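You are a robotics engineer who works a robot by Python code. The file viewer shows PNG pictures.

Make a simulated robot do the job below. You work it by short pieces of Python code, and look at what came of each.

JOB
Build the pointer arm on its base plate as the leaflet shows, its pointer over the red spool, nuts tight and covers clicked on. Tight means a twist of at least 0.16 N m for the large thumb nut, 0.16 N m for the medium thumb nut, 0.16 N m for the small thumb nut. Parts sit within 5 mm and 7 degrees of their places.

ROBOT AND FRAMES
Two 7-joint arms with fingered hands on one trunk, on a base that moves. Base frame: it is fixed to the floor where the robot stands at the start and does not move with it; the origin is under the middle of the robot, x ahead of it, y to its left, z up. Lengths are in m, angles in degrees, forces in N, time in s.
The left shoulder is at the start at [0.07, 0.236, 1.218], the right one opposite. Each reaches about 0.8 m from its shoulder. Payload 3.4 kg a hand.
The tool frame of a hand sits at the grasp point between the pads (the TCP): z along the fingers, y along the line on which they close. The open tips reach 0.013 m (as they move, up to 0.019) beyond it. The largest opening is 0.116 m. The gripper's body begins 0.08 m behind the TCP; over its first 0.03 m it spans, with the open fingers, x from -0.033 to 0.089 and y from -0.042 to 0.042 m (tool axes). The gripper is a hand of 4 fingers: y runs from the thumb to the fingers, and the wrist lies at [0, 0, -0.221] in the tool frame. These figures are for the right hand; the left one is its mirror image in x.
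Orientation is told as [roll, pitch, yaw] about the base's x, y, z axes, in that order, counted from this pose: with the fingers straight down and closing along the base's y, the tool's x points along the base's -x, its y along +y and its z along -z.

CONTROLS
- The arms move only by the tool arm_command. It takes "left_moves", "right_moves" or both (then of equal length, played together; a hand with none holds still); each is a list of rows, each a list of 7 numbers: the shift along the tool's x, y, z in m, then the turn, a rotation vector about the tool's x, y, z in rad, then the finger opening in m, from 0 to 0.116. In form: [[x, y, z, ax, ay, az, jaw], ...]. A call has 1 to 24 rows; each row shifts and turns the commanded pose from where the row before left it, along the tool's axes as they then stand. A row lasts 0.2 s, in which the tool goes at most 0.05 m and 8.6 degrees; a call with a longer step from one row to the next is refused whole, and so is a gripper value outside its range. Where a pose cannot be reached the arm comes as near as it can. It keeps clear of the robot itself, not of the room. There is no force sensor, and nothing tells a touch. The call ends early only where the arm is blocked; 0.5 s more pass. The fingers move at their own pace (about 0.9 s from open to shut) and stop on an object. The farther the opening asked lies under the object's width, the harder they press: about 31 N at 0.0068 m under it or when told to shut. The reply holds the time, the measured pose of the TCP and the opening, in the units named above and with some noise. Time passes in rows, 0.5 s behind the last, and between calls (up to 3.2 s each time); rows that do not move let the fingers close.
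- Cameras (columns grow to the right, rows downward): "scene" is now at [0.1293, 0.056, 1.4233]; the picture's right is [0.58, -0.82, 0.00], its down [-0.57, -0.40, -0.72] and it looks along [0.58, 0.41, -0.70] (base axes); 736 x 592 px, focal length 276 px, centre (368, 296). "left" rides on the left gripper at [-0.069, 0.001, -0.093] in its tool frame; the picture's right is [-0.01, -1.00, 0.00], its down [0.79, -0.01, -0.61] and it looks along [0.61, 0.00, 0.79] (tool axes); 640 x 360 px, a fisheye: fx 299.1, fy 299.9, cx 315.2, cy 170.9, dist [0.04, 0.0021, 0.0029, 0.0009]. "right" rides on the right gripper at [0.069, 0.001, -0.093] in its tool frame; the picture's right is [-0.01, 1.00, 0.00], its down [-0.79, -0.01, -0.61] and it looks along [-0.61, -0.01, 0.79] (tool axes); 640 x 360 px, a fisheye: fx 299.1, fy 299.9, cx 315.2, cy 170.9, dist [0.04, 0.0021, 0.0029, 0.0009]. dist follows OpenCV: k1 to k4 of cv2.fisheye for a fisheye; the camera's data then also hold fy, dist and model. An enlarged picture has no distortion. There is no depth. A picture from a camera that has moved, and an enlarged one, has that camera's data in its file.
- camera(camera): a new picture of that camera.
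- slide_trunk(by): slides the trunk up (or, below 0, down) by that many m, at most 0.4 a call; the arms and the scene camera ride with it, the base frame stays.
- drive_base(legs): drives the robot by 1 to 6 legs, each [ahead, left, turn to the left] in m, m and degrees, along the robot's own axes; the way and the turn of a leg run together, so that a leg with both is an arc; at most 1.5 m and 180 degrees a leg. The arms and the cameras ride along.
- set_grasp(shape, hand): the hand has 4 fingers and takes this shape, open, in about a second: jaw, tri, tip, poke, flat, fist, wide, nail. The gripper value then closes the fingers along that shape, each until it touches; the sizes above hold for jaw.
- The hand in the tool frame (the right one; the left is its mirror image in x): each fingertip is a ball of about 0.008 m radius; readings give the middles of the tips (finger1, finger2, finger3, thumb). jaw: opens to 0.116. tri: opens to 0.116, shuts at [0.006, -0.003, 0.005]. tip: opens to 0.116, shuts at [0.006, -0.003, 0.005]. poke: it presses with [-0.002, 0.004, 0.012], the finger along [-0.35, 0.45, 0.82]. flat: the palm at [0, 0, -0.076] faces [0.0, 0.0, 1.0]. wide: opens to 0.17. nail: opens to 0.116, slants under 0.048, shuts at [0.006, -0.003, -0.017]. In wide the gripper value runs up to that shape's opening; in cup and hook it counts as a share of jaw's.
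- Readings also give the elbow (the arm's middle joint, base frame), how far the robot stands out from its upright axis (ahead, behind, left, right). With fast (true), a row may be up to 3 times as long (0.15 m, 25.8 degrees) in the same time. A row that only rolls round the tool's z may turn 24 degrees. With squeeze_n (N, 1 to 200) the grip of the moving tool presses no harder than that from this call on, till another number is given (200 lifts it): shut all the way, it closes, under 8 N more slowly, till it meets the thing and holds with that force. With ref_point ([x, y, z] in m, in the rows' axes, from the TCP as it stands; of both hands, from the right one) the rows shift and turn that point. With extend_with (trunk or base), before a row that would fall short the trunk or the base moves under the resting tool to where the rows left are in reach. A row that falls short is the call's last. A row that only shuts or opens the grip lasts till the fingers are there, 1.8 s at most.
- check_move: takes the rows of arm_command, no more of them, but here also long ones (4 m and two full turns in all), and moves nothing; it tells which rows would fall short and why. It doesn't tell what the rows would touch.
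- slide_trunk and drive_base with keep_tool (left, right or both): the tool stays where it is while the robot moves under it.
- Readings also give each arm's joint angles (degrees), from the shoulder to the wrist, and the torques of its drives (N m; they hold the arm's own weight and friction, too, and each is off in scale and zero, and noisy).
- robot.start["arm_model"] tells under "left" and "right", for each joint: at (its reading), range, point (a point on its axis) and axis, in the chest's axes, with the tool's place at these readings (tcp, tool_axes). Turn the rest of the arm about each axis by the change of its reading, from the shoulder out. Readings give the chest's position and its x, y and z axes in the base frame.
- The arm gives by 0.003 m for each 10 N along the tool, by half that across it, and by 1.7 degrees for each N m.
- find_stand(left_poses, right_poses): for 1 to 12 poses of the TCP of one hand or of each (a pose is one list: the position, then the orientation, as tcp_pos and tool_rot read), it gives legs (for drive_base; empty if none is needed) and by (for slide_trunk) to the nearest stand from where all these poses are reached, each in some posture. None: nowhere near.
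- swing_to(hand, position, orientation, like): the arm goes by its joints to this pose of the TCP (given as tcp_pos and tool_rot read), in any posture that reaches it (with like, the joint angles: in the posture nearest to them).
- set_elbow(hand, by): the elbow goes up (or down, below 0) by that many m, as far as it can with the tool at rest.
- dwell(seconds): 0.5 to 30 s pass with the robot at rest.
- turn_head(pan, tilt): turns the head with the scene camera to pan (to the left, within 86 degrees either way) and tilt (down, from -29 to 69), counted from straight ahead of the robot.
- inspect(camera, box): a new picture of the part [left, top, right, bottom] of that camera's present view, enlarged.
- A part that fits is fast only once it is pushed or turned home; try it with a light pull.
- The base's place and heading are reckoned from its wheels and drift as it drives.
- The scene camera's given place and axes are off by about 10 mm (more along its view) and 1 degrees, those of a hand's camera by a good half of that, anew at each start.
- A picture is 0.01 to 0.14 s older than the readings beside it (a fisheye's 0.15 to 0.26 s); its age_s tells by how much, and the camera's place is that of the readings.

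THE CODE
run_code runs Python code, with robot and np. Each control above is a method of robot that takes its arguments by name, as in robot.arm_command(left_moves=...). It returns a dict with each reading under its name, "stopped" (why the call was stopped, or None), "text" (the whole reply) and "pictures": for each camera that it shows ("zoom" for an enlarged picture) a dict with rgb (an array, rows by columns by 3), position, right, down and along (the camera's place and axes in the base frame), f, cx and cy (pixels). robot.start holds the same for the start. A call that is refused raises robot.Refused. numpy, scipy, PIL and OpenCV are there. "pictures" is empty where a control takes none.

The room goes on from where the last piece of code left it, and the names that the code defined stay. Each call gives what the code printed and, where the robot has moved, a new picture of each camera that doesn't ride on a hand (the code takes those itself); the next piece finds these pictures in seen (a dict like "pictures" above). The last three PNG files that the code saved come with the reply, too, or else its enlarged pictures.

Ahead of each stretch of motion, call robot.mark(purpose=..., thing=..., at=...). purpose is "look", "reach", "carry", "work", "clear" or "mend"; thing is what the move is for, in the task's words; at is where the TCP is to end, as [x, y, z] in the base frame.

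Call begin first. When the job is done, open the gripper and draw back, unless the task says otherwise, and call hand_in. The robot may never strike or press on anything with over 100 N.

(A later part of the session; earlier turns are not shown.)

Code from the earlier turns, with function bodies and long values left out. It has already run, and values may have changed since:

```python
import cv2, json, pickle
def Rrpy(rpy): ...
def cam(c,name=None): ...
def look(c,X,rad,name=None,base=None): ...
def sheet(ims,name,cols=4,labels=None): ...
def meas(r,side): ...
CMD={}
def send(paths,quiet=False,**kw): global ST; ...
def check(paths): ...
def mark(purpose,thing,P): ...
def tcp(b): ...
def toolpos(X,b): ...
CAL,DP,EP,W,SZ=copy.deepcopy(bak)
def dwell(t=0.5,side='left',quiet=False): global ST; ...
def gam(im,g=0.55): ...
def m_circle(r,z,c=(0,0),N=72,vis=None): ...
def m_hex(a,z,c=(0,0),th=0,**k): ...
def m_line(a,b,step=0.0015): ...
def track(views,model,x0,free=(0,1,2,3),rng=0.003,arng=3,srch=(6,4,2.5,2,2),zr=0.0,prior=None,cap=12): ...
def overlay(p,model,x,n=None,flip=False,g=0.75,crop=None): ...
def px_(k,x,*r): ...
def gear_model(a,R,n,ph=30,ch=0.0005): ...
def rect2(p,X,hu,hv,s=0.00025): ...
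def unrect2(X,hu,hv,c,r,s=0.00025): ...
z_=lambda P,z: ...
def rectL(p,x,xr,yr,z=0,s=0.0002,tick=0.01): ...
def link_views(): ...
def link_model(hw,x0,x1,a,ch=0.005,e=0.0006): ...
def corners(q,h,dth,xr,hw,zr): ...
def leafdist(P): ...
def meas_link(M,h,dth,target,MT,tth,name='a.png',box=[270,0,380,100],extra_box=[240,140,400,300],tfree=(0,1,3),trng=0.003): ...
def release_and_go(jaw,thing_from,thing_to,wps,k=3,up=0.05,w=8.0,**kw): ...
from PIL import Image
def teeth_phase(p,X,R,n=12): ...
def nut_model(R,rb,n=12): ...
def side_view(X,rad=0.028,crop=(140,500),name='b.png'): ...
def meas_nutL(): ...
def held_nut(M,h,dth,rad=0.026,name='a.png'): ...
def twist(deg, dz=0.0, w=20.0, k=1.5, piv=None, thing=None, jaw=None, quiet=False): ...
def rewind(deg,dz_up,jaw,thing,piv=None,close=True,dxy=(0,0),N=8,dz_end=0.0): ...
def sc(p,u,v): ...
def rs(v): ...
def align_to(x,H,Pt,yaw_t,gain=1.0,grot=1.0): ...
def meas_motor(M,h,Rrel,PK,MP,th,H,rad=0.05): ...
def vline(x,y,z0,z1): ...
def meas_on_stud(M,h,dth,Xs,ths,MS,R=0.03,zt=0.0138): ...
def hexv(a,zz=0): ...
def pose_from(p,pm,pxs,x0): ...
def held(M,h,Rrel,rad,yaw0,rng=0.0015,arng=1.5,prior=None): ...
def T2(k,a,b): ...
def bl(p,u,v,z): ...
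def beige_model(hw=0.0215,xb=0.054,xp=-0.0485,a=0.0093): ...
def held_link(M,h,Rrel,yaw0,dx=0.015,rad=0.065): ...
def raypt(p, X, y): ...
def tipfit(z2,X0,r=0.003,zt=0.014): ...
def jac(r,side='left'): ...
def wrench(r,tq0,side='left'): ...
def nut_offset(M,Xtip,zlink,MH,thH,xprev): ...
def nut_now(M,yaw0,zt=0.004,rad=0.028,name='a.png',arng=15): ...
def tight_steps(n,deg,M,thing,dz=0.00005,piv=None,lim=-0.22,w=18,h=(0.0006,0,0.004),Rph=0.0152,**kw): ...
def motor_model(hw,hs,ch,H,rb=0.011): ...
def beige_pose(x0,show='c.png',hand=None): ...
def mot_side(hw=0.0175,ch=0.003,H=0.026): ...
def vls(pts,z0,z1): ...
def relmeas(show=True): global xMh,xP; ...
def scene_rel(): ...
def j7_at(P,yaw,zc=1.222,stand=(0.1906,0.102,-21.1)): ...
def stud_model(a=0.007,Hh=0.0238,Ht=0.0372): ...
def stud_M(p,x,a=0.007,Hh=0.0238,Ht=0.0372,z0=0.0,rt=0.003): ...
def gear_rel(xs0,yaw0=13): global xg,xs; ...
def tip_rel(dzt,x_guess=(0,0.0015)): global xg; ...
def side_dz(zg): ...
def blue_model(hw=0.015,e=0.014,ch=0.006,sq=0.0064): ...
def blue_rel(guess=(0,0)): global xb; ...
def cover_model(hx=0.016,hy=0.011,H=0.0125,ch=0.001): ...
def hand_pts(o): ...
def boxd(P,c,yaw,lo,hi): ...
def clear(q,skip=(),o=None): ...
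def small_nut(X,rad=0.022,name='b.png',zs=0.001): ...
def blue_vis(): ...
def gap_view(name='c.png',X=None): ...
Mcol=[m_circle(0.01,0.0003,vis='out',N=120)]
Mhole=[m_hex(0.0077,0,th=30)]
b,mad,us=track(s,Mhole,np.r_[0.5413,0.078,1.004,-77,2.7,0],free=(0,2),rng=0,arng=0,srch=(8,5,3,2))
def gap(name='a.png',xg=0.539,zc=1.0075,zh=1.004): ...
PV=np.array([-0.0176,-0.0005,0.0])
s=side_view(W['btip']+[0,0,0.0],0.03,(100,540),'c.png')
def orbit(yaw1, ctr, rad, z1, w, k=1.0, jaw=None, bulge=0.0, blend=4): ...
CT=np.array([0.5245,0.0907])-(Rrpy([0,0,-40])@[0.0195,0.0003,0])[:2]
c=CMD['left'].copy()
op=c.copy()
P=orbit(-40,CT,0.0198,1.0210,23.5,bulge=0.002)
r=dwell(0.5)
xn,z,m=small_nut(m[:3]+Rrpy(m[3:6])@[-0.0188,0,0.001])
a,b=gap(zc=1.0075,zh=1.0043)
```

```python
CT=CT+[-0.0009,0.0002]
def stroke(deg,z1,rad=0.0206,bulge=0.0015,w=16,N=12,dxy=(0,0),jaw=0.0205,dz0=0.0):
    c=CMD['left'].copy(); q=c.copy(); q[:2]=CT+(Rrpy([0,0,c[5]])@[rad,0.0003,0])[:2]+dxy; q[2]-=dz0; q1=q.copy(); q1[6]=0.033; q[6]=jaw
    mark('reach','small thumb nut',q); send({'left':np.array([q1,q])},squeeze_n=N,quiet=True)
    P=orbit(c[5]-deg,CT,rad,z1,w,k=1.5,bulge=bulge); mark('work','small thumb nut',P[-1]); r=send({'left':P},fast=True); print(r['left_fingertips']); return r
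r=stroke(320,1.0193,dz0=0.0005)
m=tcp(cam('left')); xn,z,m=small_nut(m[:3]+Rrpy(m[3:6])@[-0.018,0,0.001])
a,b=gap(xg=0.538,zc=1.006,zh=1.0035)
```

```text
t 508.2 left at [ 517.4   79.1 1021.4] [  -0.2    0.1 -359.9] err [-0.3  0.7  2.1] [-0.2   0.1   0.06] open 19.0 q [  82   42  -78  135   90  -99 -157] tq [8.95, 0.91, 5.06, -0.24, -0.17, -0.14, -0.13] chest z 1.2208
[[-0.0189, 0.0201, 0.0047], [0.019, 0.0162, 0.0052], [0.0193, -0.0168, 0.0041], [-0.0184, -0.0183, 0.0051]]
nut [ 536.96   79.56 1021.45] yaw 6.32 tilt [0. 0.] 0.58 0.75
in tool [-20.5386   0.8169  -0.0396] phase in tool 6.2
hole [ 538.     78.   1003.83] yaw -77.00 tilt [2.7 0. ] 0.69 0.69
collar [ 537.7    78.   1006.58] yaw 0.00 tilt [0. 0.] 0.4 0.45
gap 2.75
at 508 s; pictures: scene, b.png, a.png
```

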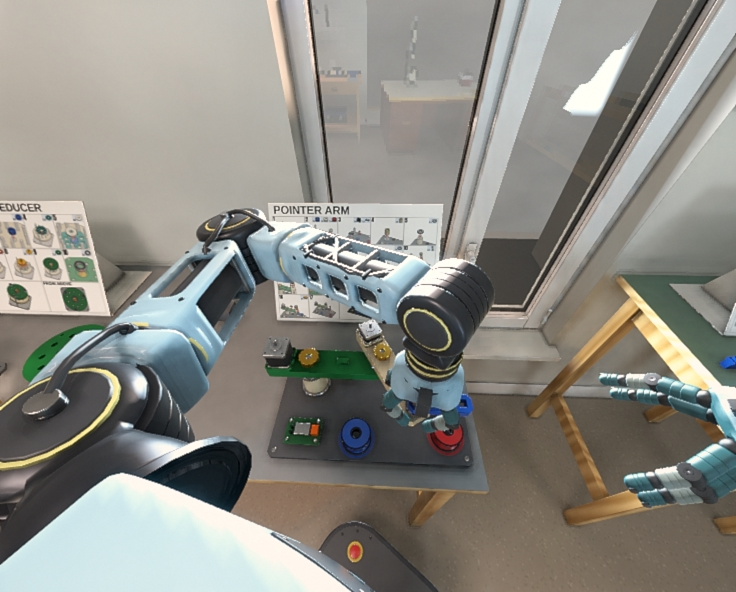

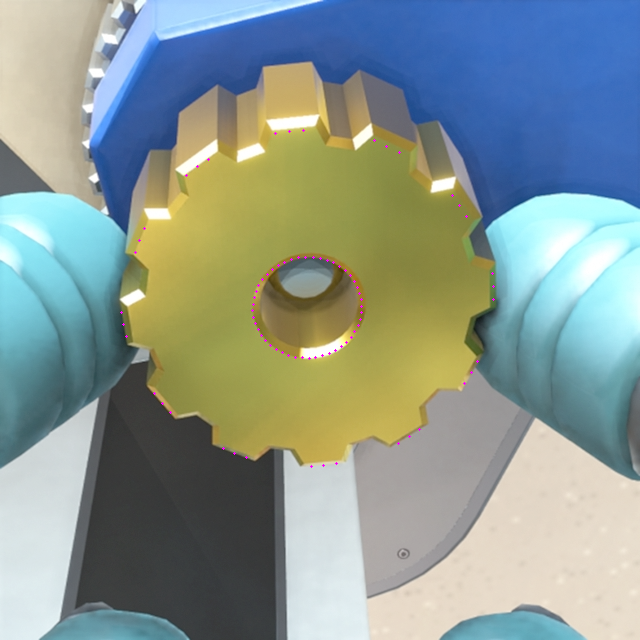

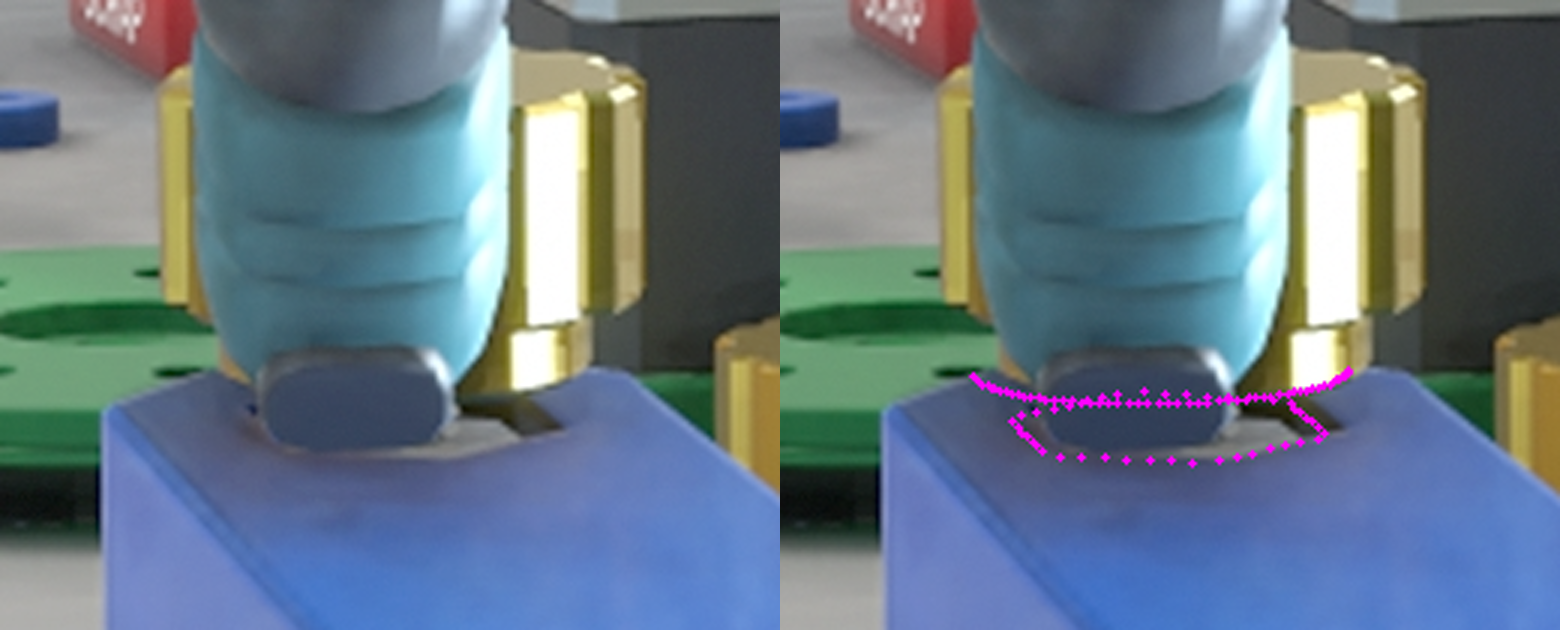

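```python
def back(deg,z1,rad=0.020,jaw=0.037):
    c=CMD['left'].copy(); op=c.copy(); op[6]=jaw; op[2]+=0.001; CMD['left']=op
    P=orbit(c[5]+deg,CT,rad,z1,23.5,bulge=0.002); CMD['left']=c
    mark('reach','small thumb nut',P[-1]); return send({'left':np.vstack([op,P])},fast=True)
r=back(320,1.0203)
m=tcp(cam('left')); xn,z,m=small_nut(m[:3]+Rrpy(m[3:6])@[-0.0188,0,0.001],name=None); h=toolpos(xn[:3],z)
a,b=gap(xg=0.539,zc=1.0067,zh=1.0042,name='c.png')
if np.linalg.norm(h[:2]-[-0.0188,0])<0.003:
    dx=(Rrpy(m[3:6])@np.r_[h[:2]-[-0.0188,0],0])[:2]*0.6
    r=stroke(320,1.0187,rad=0.020,bulge=0.001,dxy=dx,dz0=0.0004)
    m=tcp(cam('left')); xn,z,m=small_nut(m[:3]+Rrpy(m[3:6])@[-0.019,0,0.0005])
    a,b=gap(xg=0.539,zc=1.0056,zh=1.0038)
```

```text
t 512.7 left at [ 523.3   91.7 1022.1] [ -0.2  -0.2 -40. ] err [0.1 0.5 1.8] [-0.2  -0.2  -0.04] open 36.8 q [ 81  45 -77 136  90 -99 161] tq [8.95, 0.01, 4.8, 0.04, 0.02, -0.05, -0.03] chest z 1.2206
nut [ 537.21   80.36 1022.38] yaw 8.26 tilt [0. 0.] 0.55 0.9
in tool [-17.3635   0.3097   0.4863] phase in tool -11.6
hole [ 539.53   78.   1003.89] yaw -77.00 tilt [2.7 0. ] 0.46 0.81
collar [ 539.23   78.   1006.07] yaw 0.00 tilt [0. 0.] 1.04 0.64
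gap 2.18
t 519.3 left at [ 519.1   78.5 1020.6] [  -0.3    0.2 -359.9] err [0.8 0.1 1.9] [-0.3   0.2   0.06] open 19.9 q [  81   42  -78  135   90  -99 -157] tq [9.13, 0.99, 4.99, -0.17, -0.16, -0.09, -0.13] chest z 1.224
[[-0.0186, 0.0198, 0.0052], [0.0189, 0.0167, 0.0045], [0.0192, -0.0187, 0.0044], [-0.0188, -0.0179, 0.0047]]
nut [ 537.27   78.65 1021.56] yaw -7.07 tilt [0. 0.] 0.72 0.83
in tool [-18.3421   0.6868  -1.8124] phase in tool -7.2
hole [ 538.22   78.   1003.36] yaw -77.00 tilt [2.7 0. ] 0.6 0.83
collar [ 537.92   78.   1004.85] yaw 0.00 tilt [0. 0.] 0.86 0.38
gap 1.49
at 519 s; pictures: scene, c.png, b.png, a.png
```

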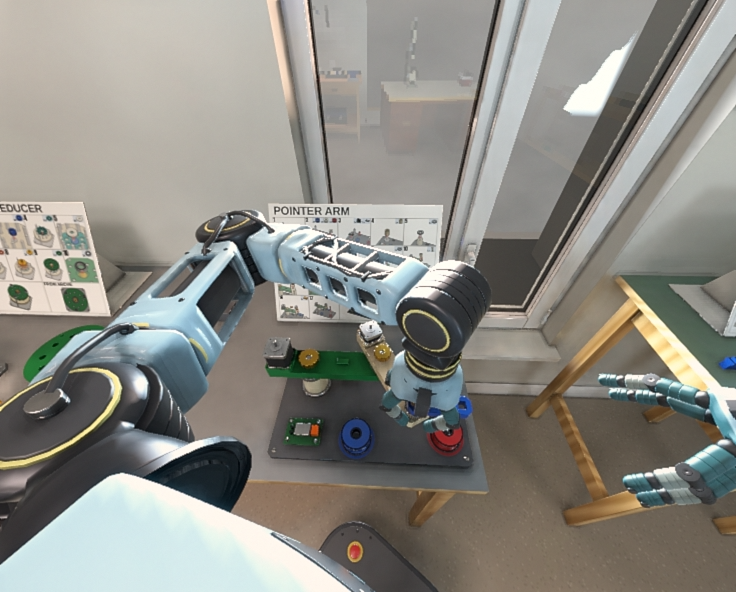

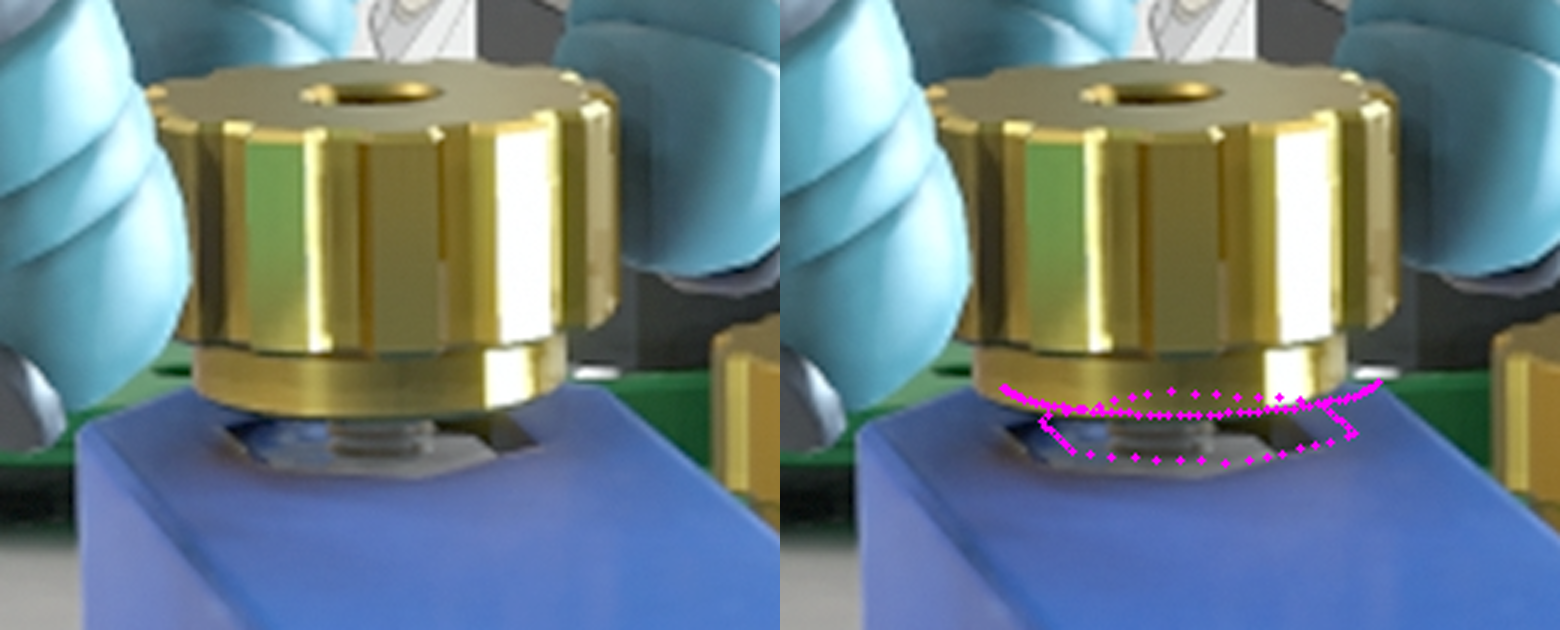

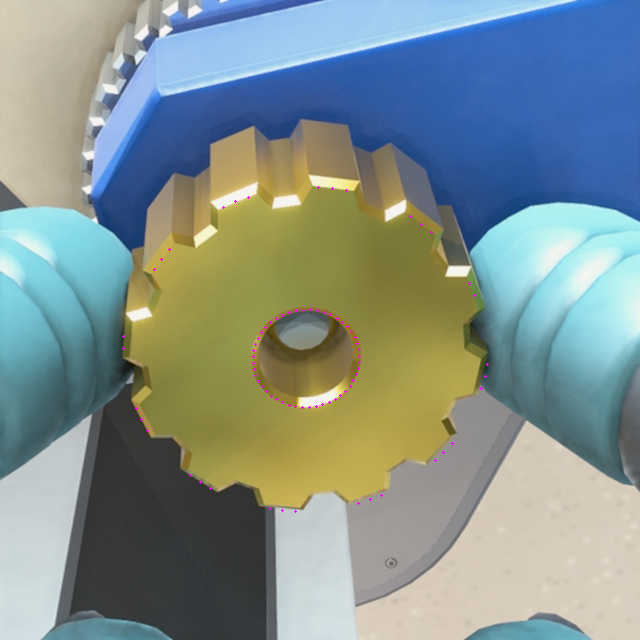

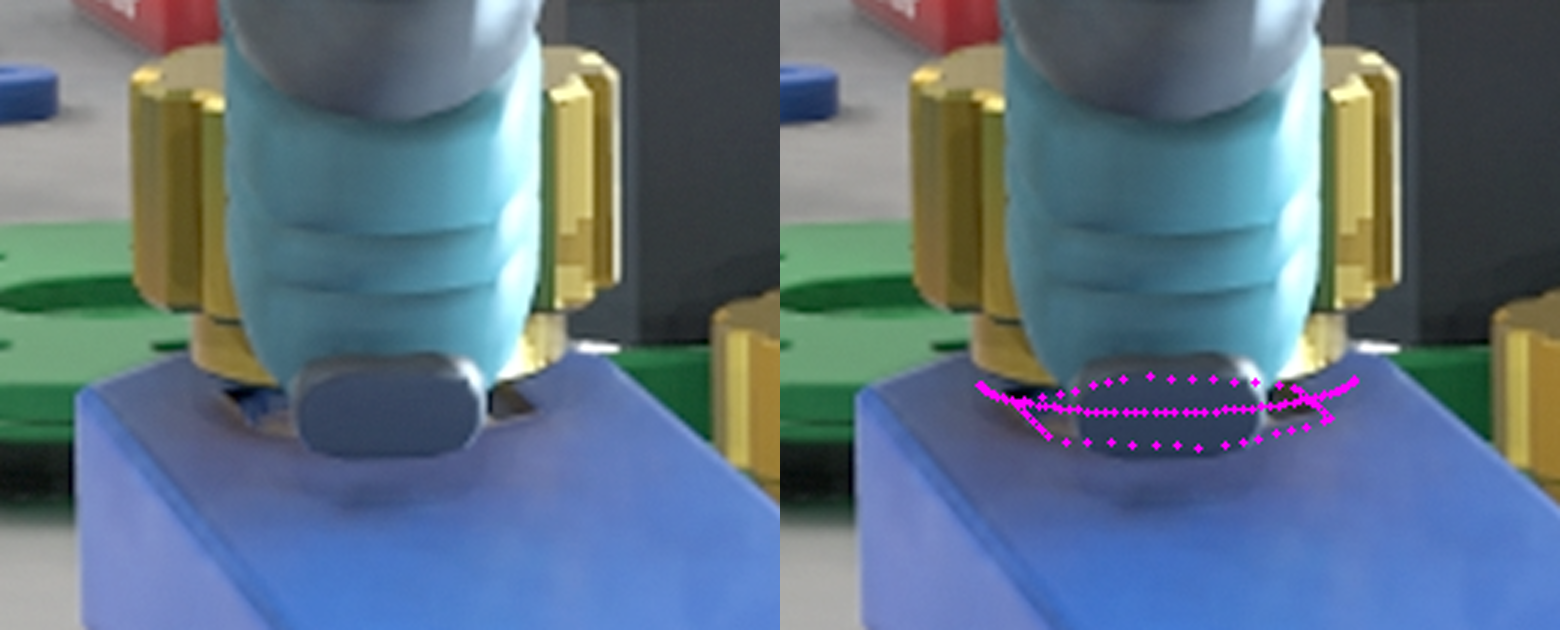

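```python
r=back(320,1.0203,rad=0.0203)
m=tcp(cam('left')); xn,z,m=small_nut(m[:3]+Rrpy(m[3:6])@[-0.0188,0,0.001]); h=toolpos(xn[:3],z)
def gap2(name='a.png'):
    s=look('right',W['btip']+[0,0,-0.008],0.02)
    Ml=[m_hex(0.0077,0,th=30,vis='out'),m_line([-0.008,-0.015,-0.0003],[0.02,-0.015,-0.0003],0.0008),m_line([-0.004,0.015,-0.0003],[0.02,0.015,-0.0003],0.0008),vline(-0.008,-0.015,-0.012,-0.001)]
    b,mad,us=track(s,Ml,np.r_[0.538,0.078,1.0035,-77,2.7,0],free=(0,2),rng=0,arng=0,srch=(20,14,8,5,3,2)); px_('link',b,mad,us)
    Mc=[m_circle(0.01,0.0003,vis='out',N=120),m_circle(0.0038,0.0158,N=40)]
    best=None
    for g in (0.0005,0.0012,0.002,0.0028):
        a,mad,us=track(s,Mc,np.r_[b[0]-0.0002,0.078,b[2]+g,0,0,0],free=(0,2),rng=0,arng=0,srch=(4,3,2))
        if best is None or us-mad>best[0]: best=(us-mad,a,mad,us)
    _,a,mad,us=best; px_('collar',a,mad,us); print('gap %.2f'%((a[2]-b[2])*1000))
    im=gam(s['rgb'],0.7)[::-1,::-1]; o=overlay(dict(s,rgb=overlay(s,Mc,a,g=1)),Ml,b,flip=True)
    sheet([cv2.resize(i[210:420,190:450],(780,630),interpolation=cv2.INTER_CUBIC) for i in (im,o)],name,cols=2); return a,b
a,b=gap2()
```

```text
t 523.8 left at [ 521.7   91.8 1019.6] [  0.   -0.1 -39.7] err [-1.3  0.4 -0.7] [ 0.   -0.1   0.26] open 37.8 q [ 80  45 -77 136  89 -99 161] tq [8.87, -0.04, 4.91, -0.26, -0.02, 0.01, -0.01] chest z 1.2244
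nut [ 534.89   80.48 1019.88] yaw -7.16 tilt [0. 0.] 0.5 0.83
in tool [-16.6082  -0.2156   1.2982] phase in tool 2.7
link [ 536.72   78.   1003.35] yaw -77.00 tilt [2.7 0. ] 0.33 0.57
collar [ 536.69   78.   1005.75] yaw 0.00 tilt [0. 0.] 0.37 0.94
gap 2.40
at 524 s; pictures: scene, b.png, a.png
```

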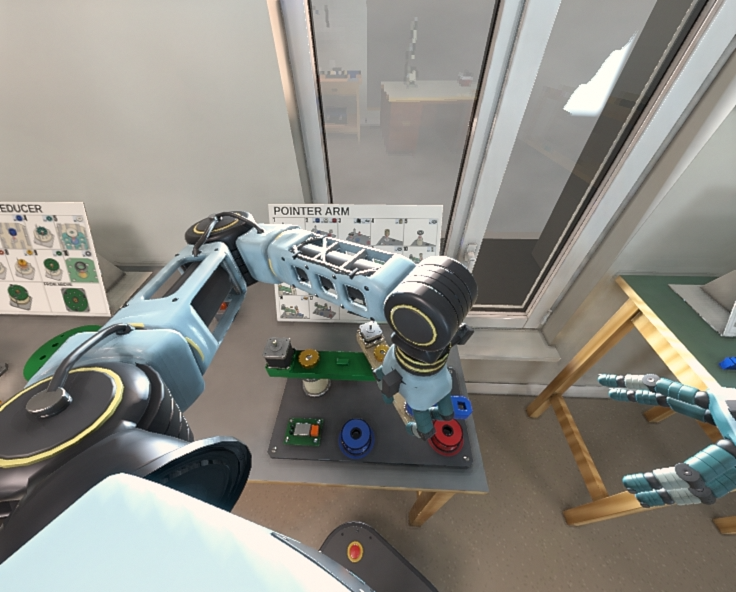

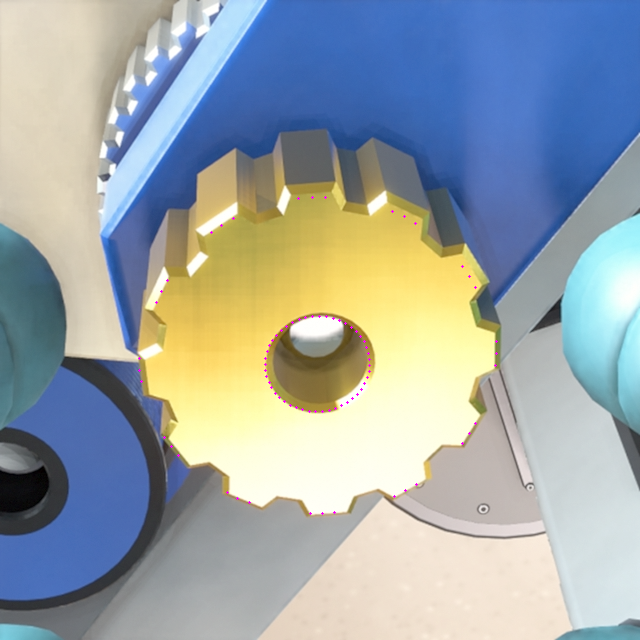

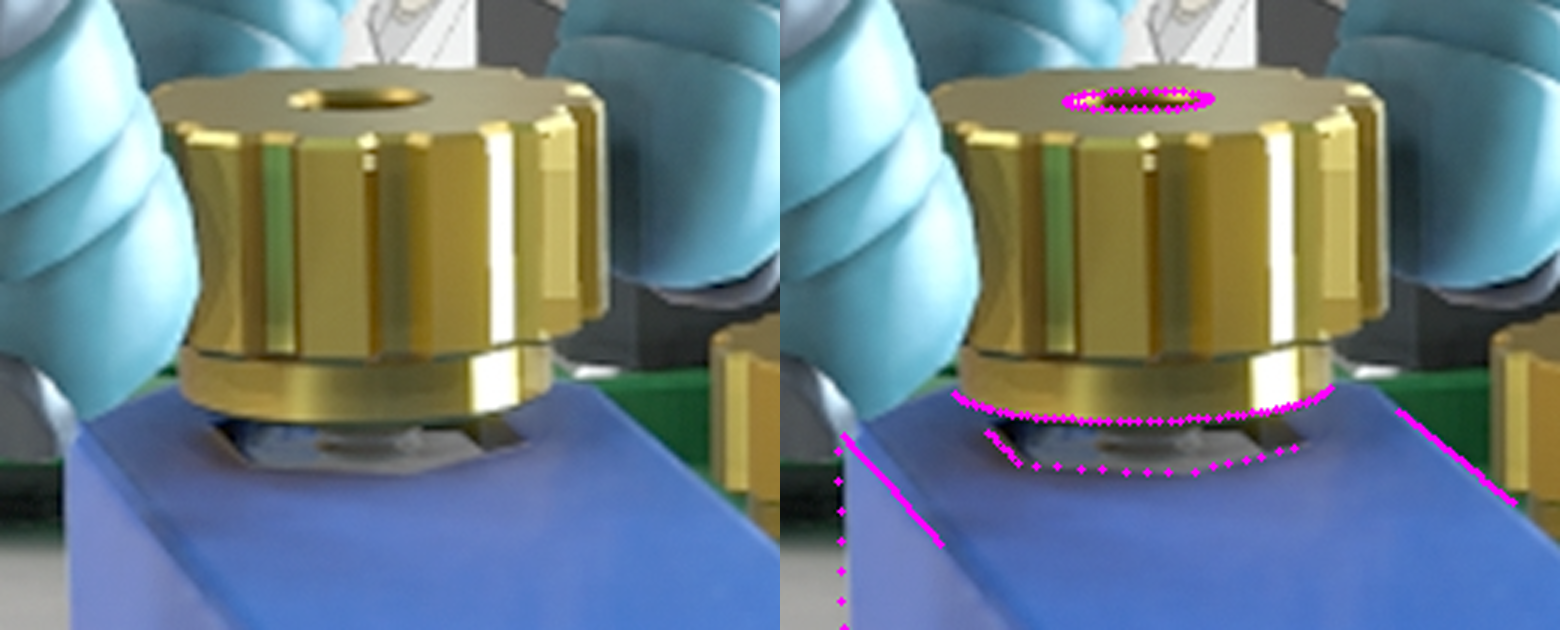

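```python
def pinch(h,N=18,jaw=0.019,dz0=0.0,tgt=(-0.0189,0.0)):
    c=CMD['left'].copy(); q=c.copy(); q[:2]+=(Rrpy(c[3:6])@np.r_[h[:2]-np.array(tgt),0])[:2]*0.85; q[2]-=dz0; q1=q.copy(); q1[6]=0.033; q[6]=jaw
    mark('reach','small thumb nut',q); return send({'left':np.array([q1,q])},squeeze_n=N)
r=pinch(h,dz0=0.0002)
m=tcp(cam('left')); xn,z,m=small_nut(m[:3]+Rrpy(m[3:6])@[-0.0188,0,0.001],name=None)
P=orbit(CMD['left'][5]-45,CT+[-0.0008,0.0005],0.020,CMD['left'][2]-0.0002,16,k=1.0,bulge=0.0005); mark('work','small thumb nut',P[-1]); r=send({'left':P},fast=True); print(r['left_fingertips'])
m=tcp(cam('left')); xn,z,m=small_nut(m[:3]+Rrpy(m[3:6])@[-0.0188,0,0.001])
a,b=gap2()
```

```text
t 525.3 left at [ 522.3   92.5 1020.8] [ -0.1   0.  -39.9] err [0.9 0.  0.7] [-0.1   0.    0.06] open 20.5 q [ 80  45 -77 137  89 -99 161] tq [9.08, 0.43, 4.9, 0.27, -0.04, 0.08, -0.1] chest z 1.2244
nut [ 535.71   80.58 1020.79] yaw -4.52 tilt [0. 0.] 0.59 0.75
in tool [-19.3929   0.0245  -0.214 ] phase in tool 5.4
t 526.8 left at [ 534.9   99.  1021.5] [  0.   -0.1 -85.1] err [-1.2  0.4  1.6] [ 0.   -0.1  -0.14] open 20.1 q [ 82  47 -77 135  91 -99 113] tq [9.49, 0.36, 4.93, 0.05, -0.11, -0.04, -0.08] chest z 1.2189
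[[-0.0193, 0.0193, 0.0044], [0.0194, 0.0113, 0.0022], [0.0188, -0.0123, 0.0013], [-0.0179, -0.0188, 0.0045]]
nut [ 537.43   78.95 1020.4 ] yaw 11.98 tilt [0. 0.] 0.66 0.76
in tool [-19.1598  -0.2955   0.5046] phase in tool 7.1
link [ 538.31   78.   1003.32] yaw -77.00 tilt [2.7 0. ] 0.21 0.7
collar [ 538.19   78.   1005.67] yaw 0.00 tilt [0. 0.] 0.52 0.99
gap 2.35
at 527 s; pictures: scene, b.png, a.png
```

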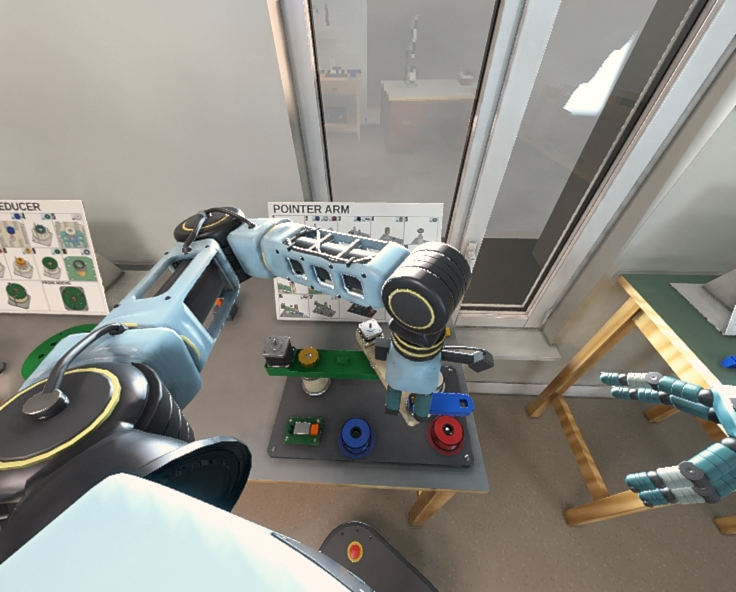

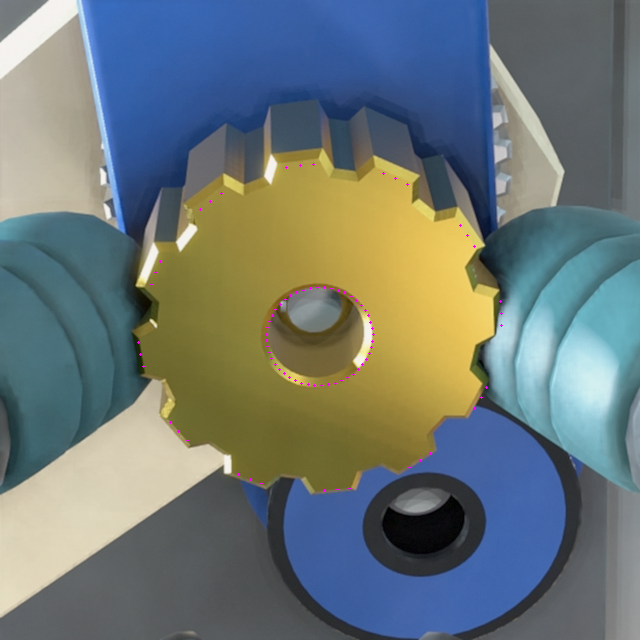

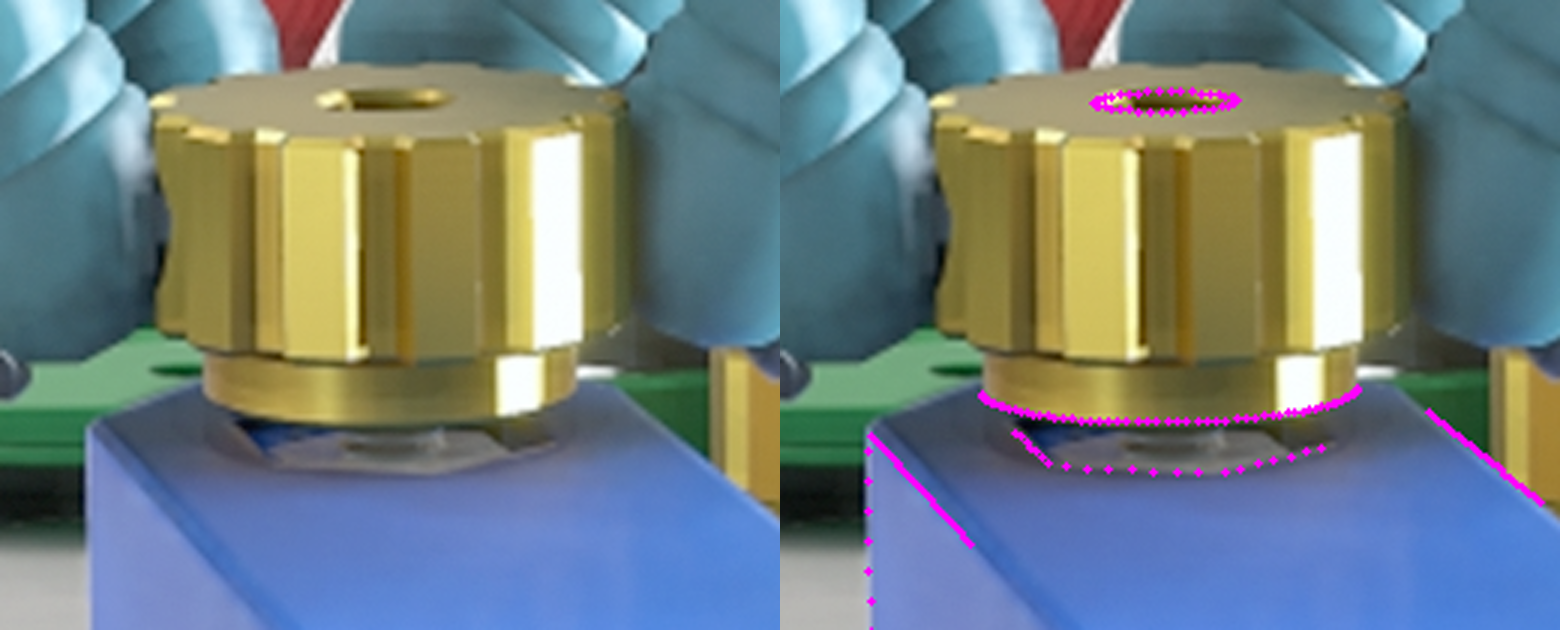

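```python
CT=CT+[-0.0004,0.0003]
P=orbit(-360,CT,0.020,CMD['left'][2]-0.0007,17,k=1.5,bulge=0.001); mark('work','small thumb nut',P[-1]); r=send({'left':P},fast=True); print(r['left_fingertips'])
m=tcp(cam('left')); xn,z,m=small_nut(m[:3]+Rrpy(m[3:6])@[-0.0188,0,0.0],name='c.png')
r=back(320,1.0206,rad=0.0203)
m=tcp(cam('left')); xn,z,m=small_nut(m[:3]+Rrpy(m[3:6])@[-0.0188,0,0.001]); h=toolpos(xn[:3],z)
a,b=gap2()
```

```text
t 531.0 left at [ 517.8   78.8 1021.4] [  -0.6    0.2 -360.1] err [-0.1  0.1  2.2] [-0.6   0.2  -0.14] open 20.6 q [  82   42  -78  135   91  -98 -157] tq [9.1, 0.92, 4.75, 0.26, -0.12, 0.01, -0.1] chest z 1.219
[[-0.0193, 0.0193, 0.0044], [0.0196, 0.0133, 0.0026], [0.019, -0.0138, 0.0036], [-0.0187, -0.0189, 0.0048]]
nut [ 536.74   78.68 1021.32] yaw 12.58 tilt [0. 0.] 0.49 0.8
in tool [-19.073   -0.24    -0.5708] phase in tool 12.8
t 535.5 left at [ 524.    91.8 1022.3] [ -0.2  -0.1 -40.1] err [1.4 0.  1.7] [-0.2  -0.1  -0.14] open 36.6 q [ 81  45 -77 136  90 -99 161] tq [8.73, 0.82, 5.16, -0.12, 0.03, 0.02, -0.1] chest z 1.2224
nut [ 535.99   79.36 1021.22] yaw 13.82 tilt [0. 0.] 0.49 0.86
in tool [-18.3645  -1.2099   1.8164] phase in tool -6.1
link [ 537.16   78.   1003.08] yaw -77.00 tilt [2.7 0. ] 0.23 0.6
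collar [ 537.13   78.   1004.65] yaw 0.00 tilt [0. 0.] 0.54 1.0
gap 1.57
at 535 s; pictures: scene, c.png, b.png, a.png
```

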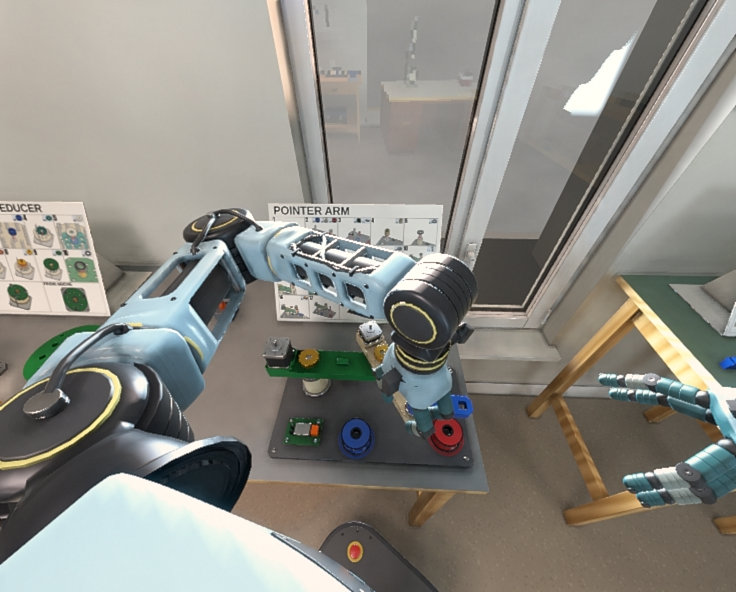

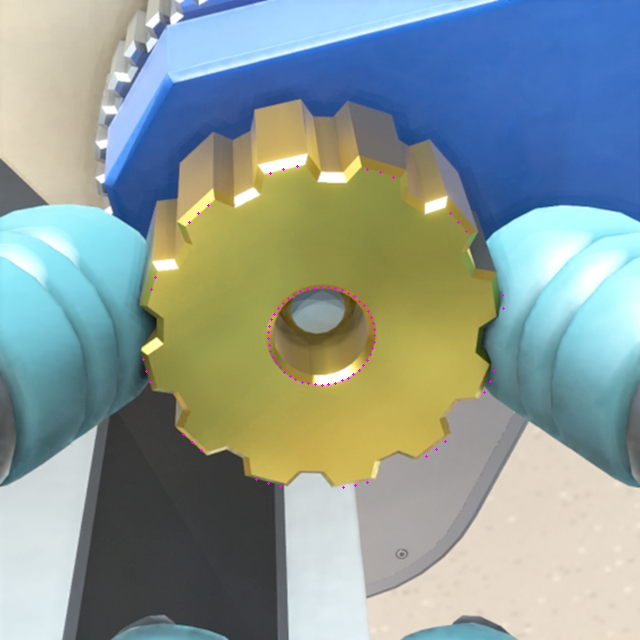

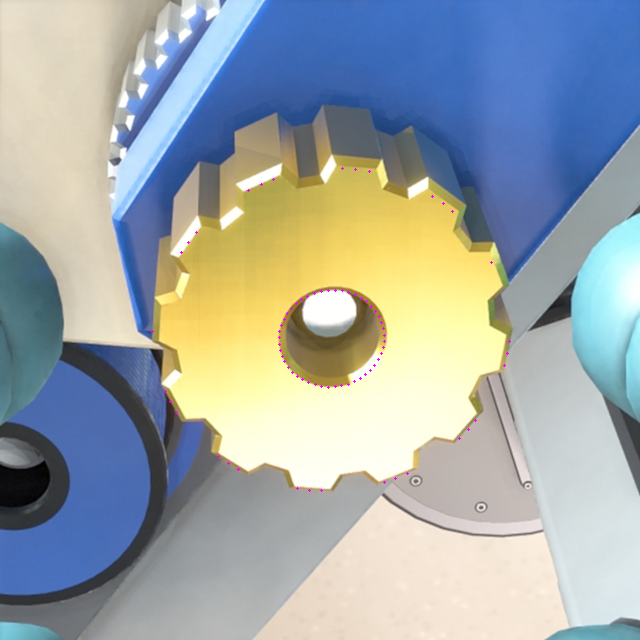

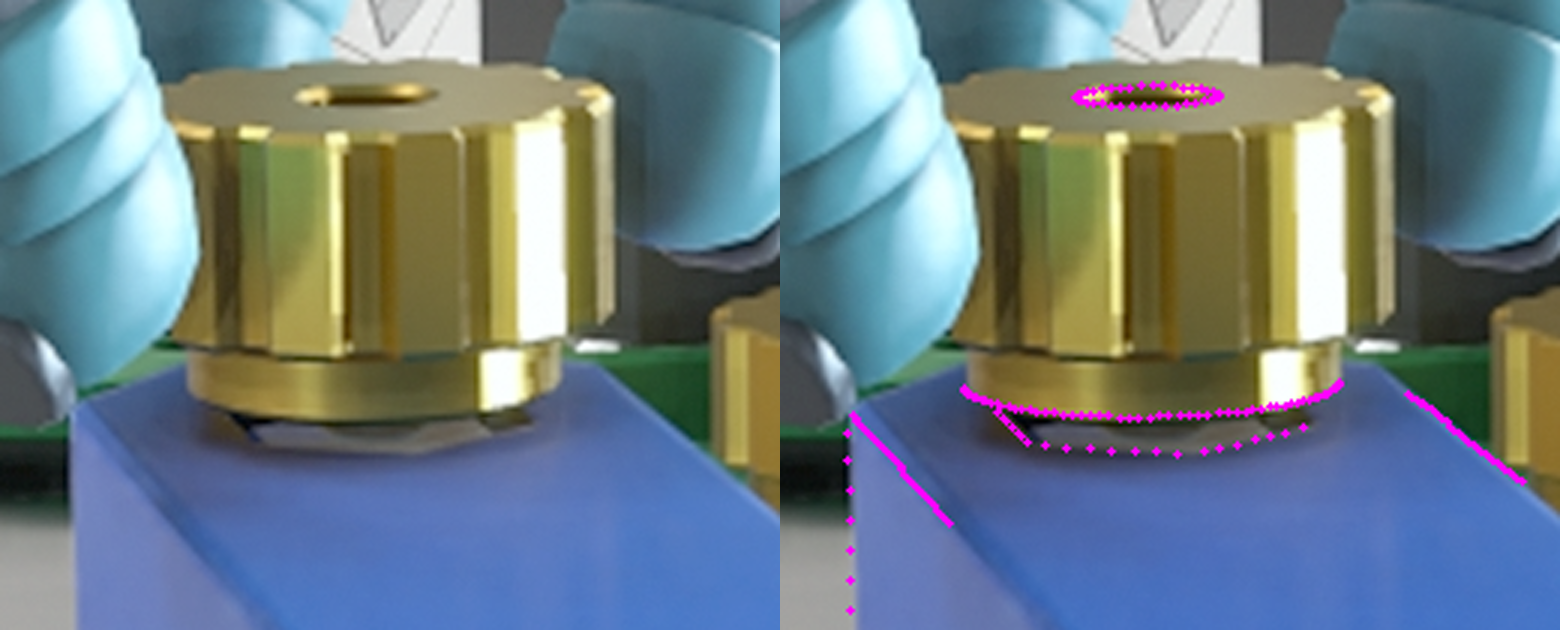

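```python
r=pinch(h,dz0=0.0008)
P=orbit(-360,CT,0.020,CMD['left'][2]-0.0009,17,k=1.5,bulge=0.001); mark('work','small thumb nut',P[-1]); r=send({'left':P},fast=True); print(r['left_fingertips'])
m=tcp(cam('left')); xn,z,m=small_nut(m[:3]+Rrpy(m[3:6])@[-0.0188,0,0.0],name='c.png')
if r['left_joint torques'][6]>-0.22:
    r=back(320,1.0198,rad=0.0203); tq0=r['left_joint torques']
    m=tcp(cam('left')); xn,z,m=small_nut(m[:3]+Rrpy(m[3:6])@[-0.0188,0,0.001]); h=toolpos(xn[:3],z)
    a,b=gap2()
```

```text
t 537.1 left at [ 523.1   91.2 1020.5] [  0.   -0.2 -40.2] err [1.5 0.  0.7] [ 0.   -0.2  -0.24] open 19.7 q [ 81  45 -77 136  90 -99 161] tq [9.12, 0.25, 4.8, 0.12, -0.01, -0.03, -0.08] chest z 1.2224
t 542.0 left at [ 519.5   79.  1022.1] [  -0.2    0.1 -360.2] err [1.6 0.3 3.2] [-0.2   0.1  -0.24] open 20.4 q [  82   42  -78  135   90  -99 -158] tq [8.87, 1.6, 4.78, -0.09, -0.31, -0.39, -0.06] chest z 1.2217
[[-0.0192, 0.018, 0.0052], [0.0194, 0.0174, 0.0038], [0.0185, -0.0172, 0.0043], [-0.0185, -0.0181, 0.0053]]
nut [ 539.81   78.68 1022.31] yaw -2.76 tilt [0. 0.] 0.68 0.45
in tool [-22.4629  -0.0483  -0.0088] phase in tool -2.4
t 546.4 left at [ 523.9   93.5 1021.8] [ -0.1  -0.3 -39.8] err [1.3 1.7 2. ] [-0.1  -0.3   0.16] open 37.7 q [ 83  46 -78 136  91 -98 161] tq [8.54, 0.12, 4.55, -0.16, -0.06, -0.01, -0.03] chest z 1.2205
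nut [ 538.57   78.59 1021.88] yaw -7.97 tilt [0. 0.] 0.54 0.85
in tool [-20.8623  -1.3608   2.4148] phase in tool 2.0
link [ 538.54   78.   1003.79] yaw -77.00 tilt [2.7 0. ] 0.32 0.67
collar [ 539.     78.   1004.05] yaw 0.00 tilt [0. 0.] 0.34 1.0
gap 0.25
at 546 s; pictures: scene, c.png, b.png, a.png
```

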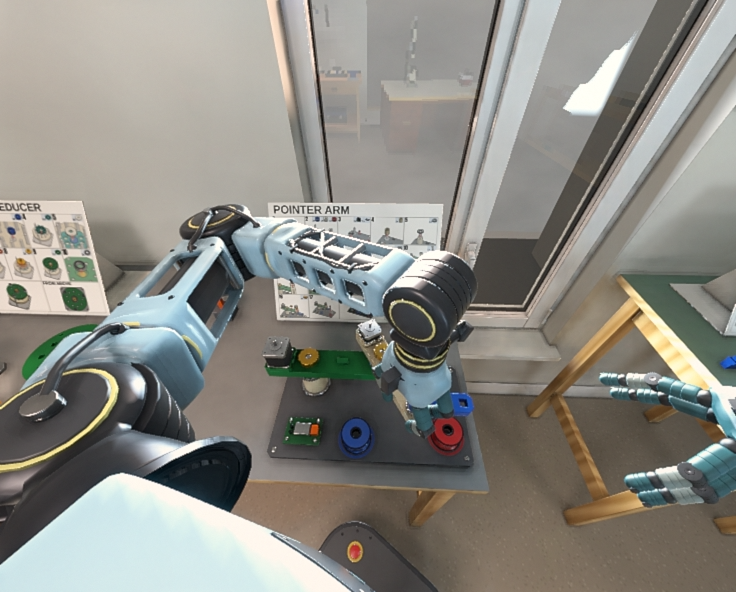

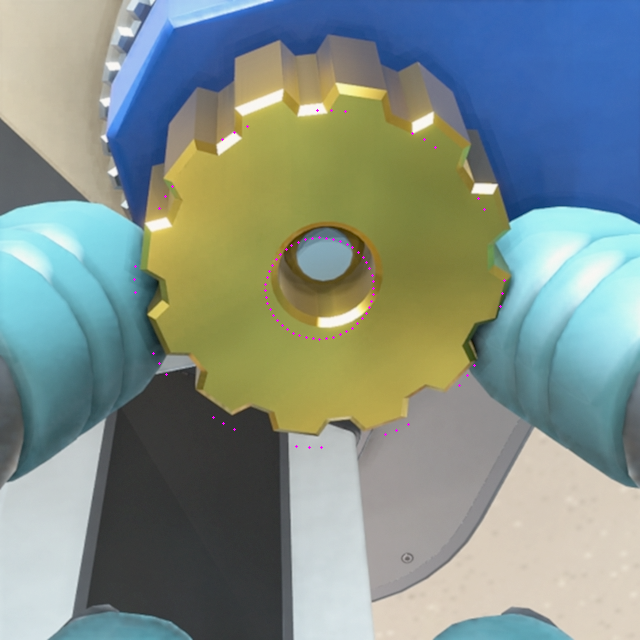

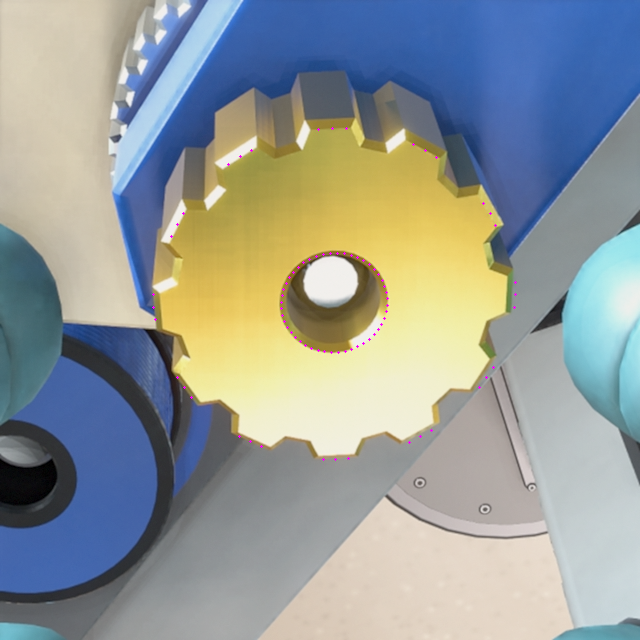

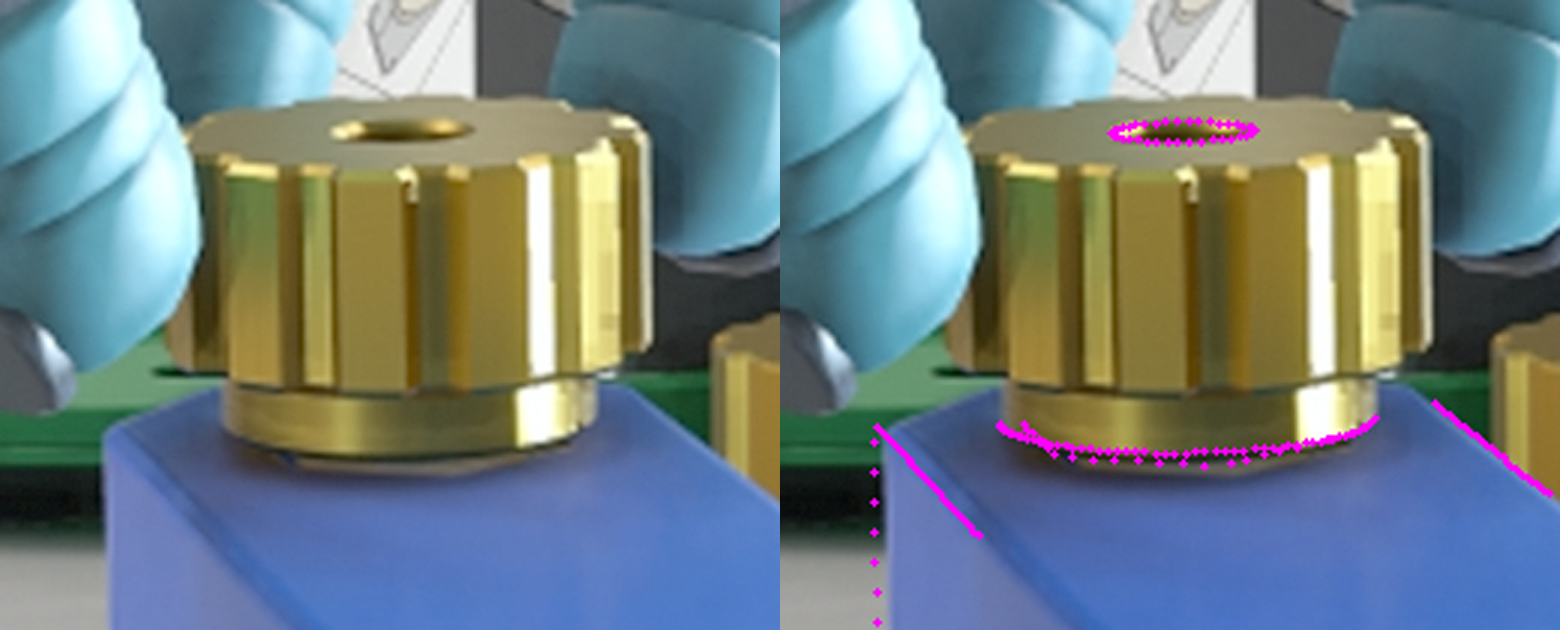

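```python
CT=CT+[0.0004,-0.0002]
r=pinch(h,N=22,jaw=0.018,dz0=0.0014)
def orb_steps(steps,rad=0.0196,lim=-0.24,dz=0.001/360):
    global xn,z,m
    for deg in steps:
        P=orbit(CMD['left'][5]-deg,CT,rad,CMD['left'][2]-dz*deg,16,k=1.0,bulge=0.0006 if deg>60 else 0); mark('work','small thumb nut',P[-1]); r=send({'left':P},fast=True,quiet=True); t7=r['left_joint torques'][6]
        print('>>',deg,'yaw',CMD['left'][5],'j7',r['left_joint angles'][6],'t7',t7,'yaw err %.2f'%(meas(r,'left')[5]-CMD['left'][5]),r['left_fingertips'][0],r['left_fingertips'][3])
        m=tcp(cam('left')); xn,z,m=small_nut(m[:3]+Rrpy(m[3:6])@[-0.0195,0,0.0005])
        if t7<lim or r['stopped']: break
    return r
r=orb_steps([135,30,30])
a,b=gap2()
```

```text
t 547.6 left at [ 524.    91.1 1021.1] [  0.   -0.3 -40. ] err [0.9 1.3 2.7] [ 0.   -0.3  -0.04] open 20.5 q [ 82  45 -78 136  91 -98 161] tq [9.66, 0.24, 4.88, 0.15, -0.13, -0.12, -0.05] chest z 1.2205
>> 135 yaw -175.0 j7 19.2 t7 -0.1 yaw err 0.26 [-0.0188, 0.0177, 0.0049] [-0.0195, -0.0184, 0.0042]
nut [ 538.63   79.91 1020.06] yaw 13.91 tilt [0. 0.] 0.78 0.82
in tool [-21.6094   0.06     0.3672] phase in tool 8.7
>> 30 yaw -205.0 j7 -10.0 t7 -0.14 yaw err 0.06 [-0.0189, 0.0189, 0.0035] [-0.0195, -0.0184, 0.0042]
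nut [ 537.99   78.98 1018.63] yaw 14.68 tilt [0. 0.] 0.92 0.84
in tool [-21.5152   0.5122   0.6089] phase in tool 9.7
>> 30 yaw -235.0 j7 -37.8 t7 -0.09 yaw err 0.16 [-0.02, 0.0186, 0.0049] [-0.0191, -0.0178, 0.0056]
nut [ 536.23   82.02 1019.13] yaw -7.50 tilt [0. 0.] 0.84 0.82
in tool [-23.1469   0.901    1.4794] phase in tool -12.6
link [ 536.53   78.   1003.54] yaw -77.00 tilt [2.7 0. ] 0.57 0.56
collar [ 536.35   78.   1004.18] yaw 0.00 tilt [0. 0.] 0.54 0.74
gap 0.64
at 553 s; pictures: scene, b.png, a.png
```

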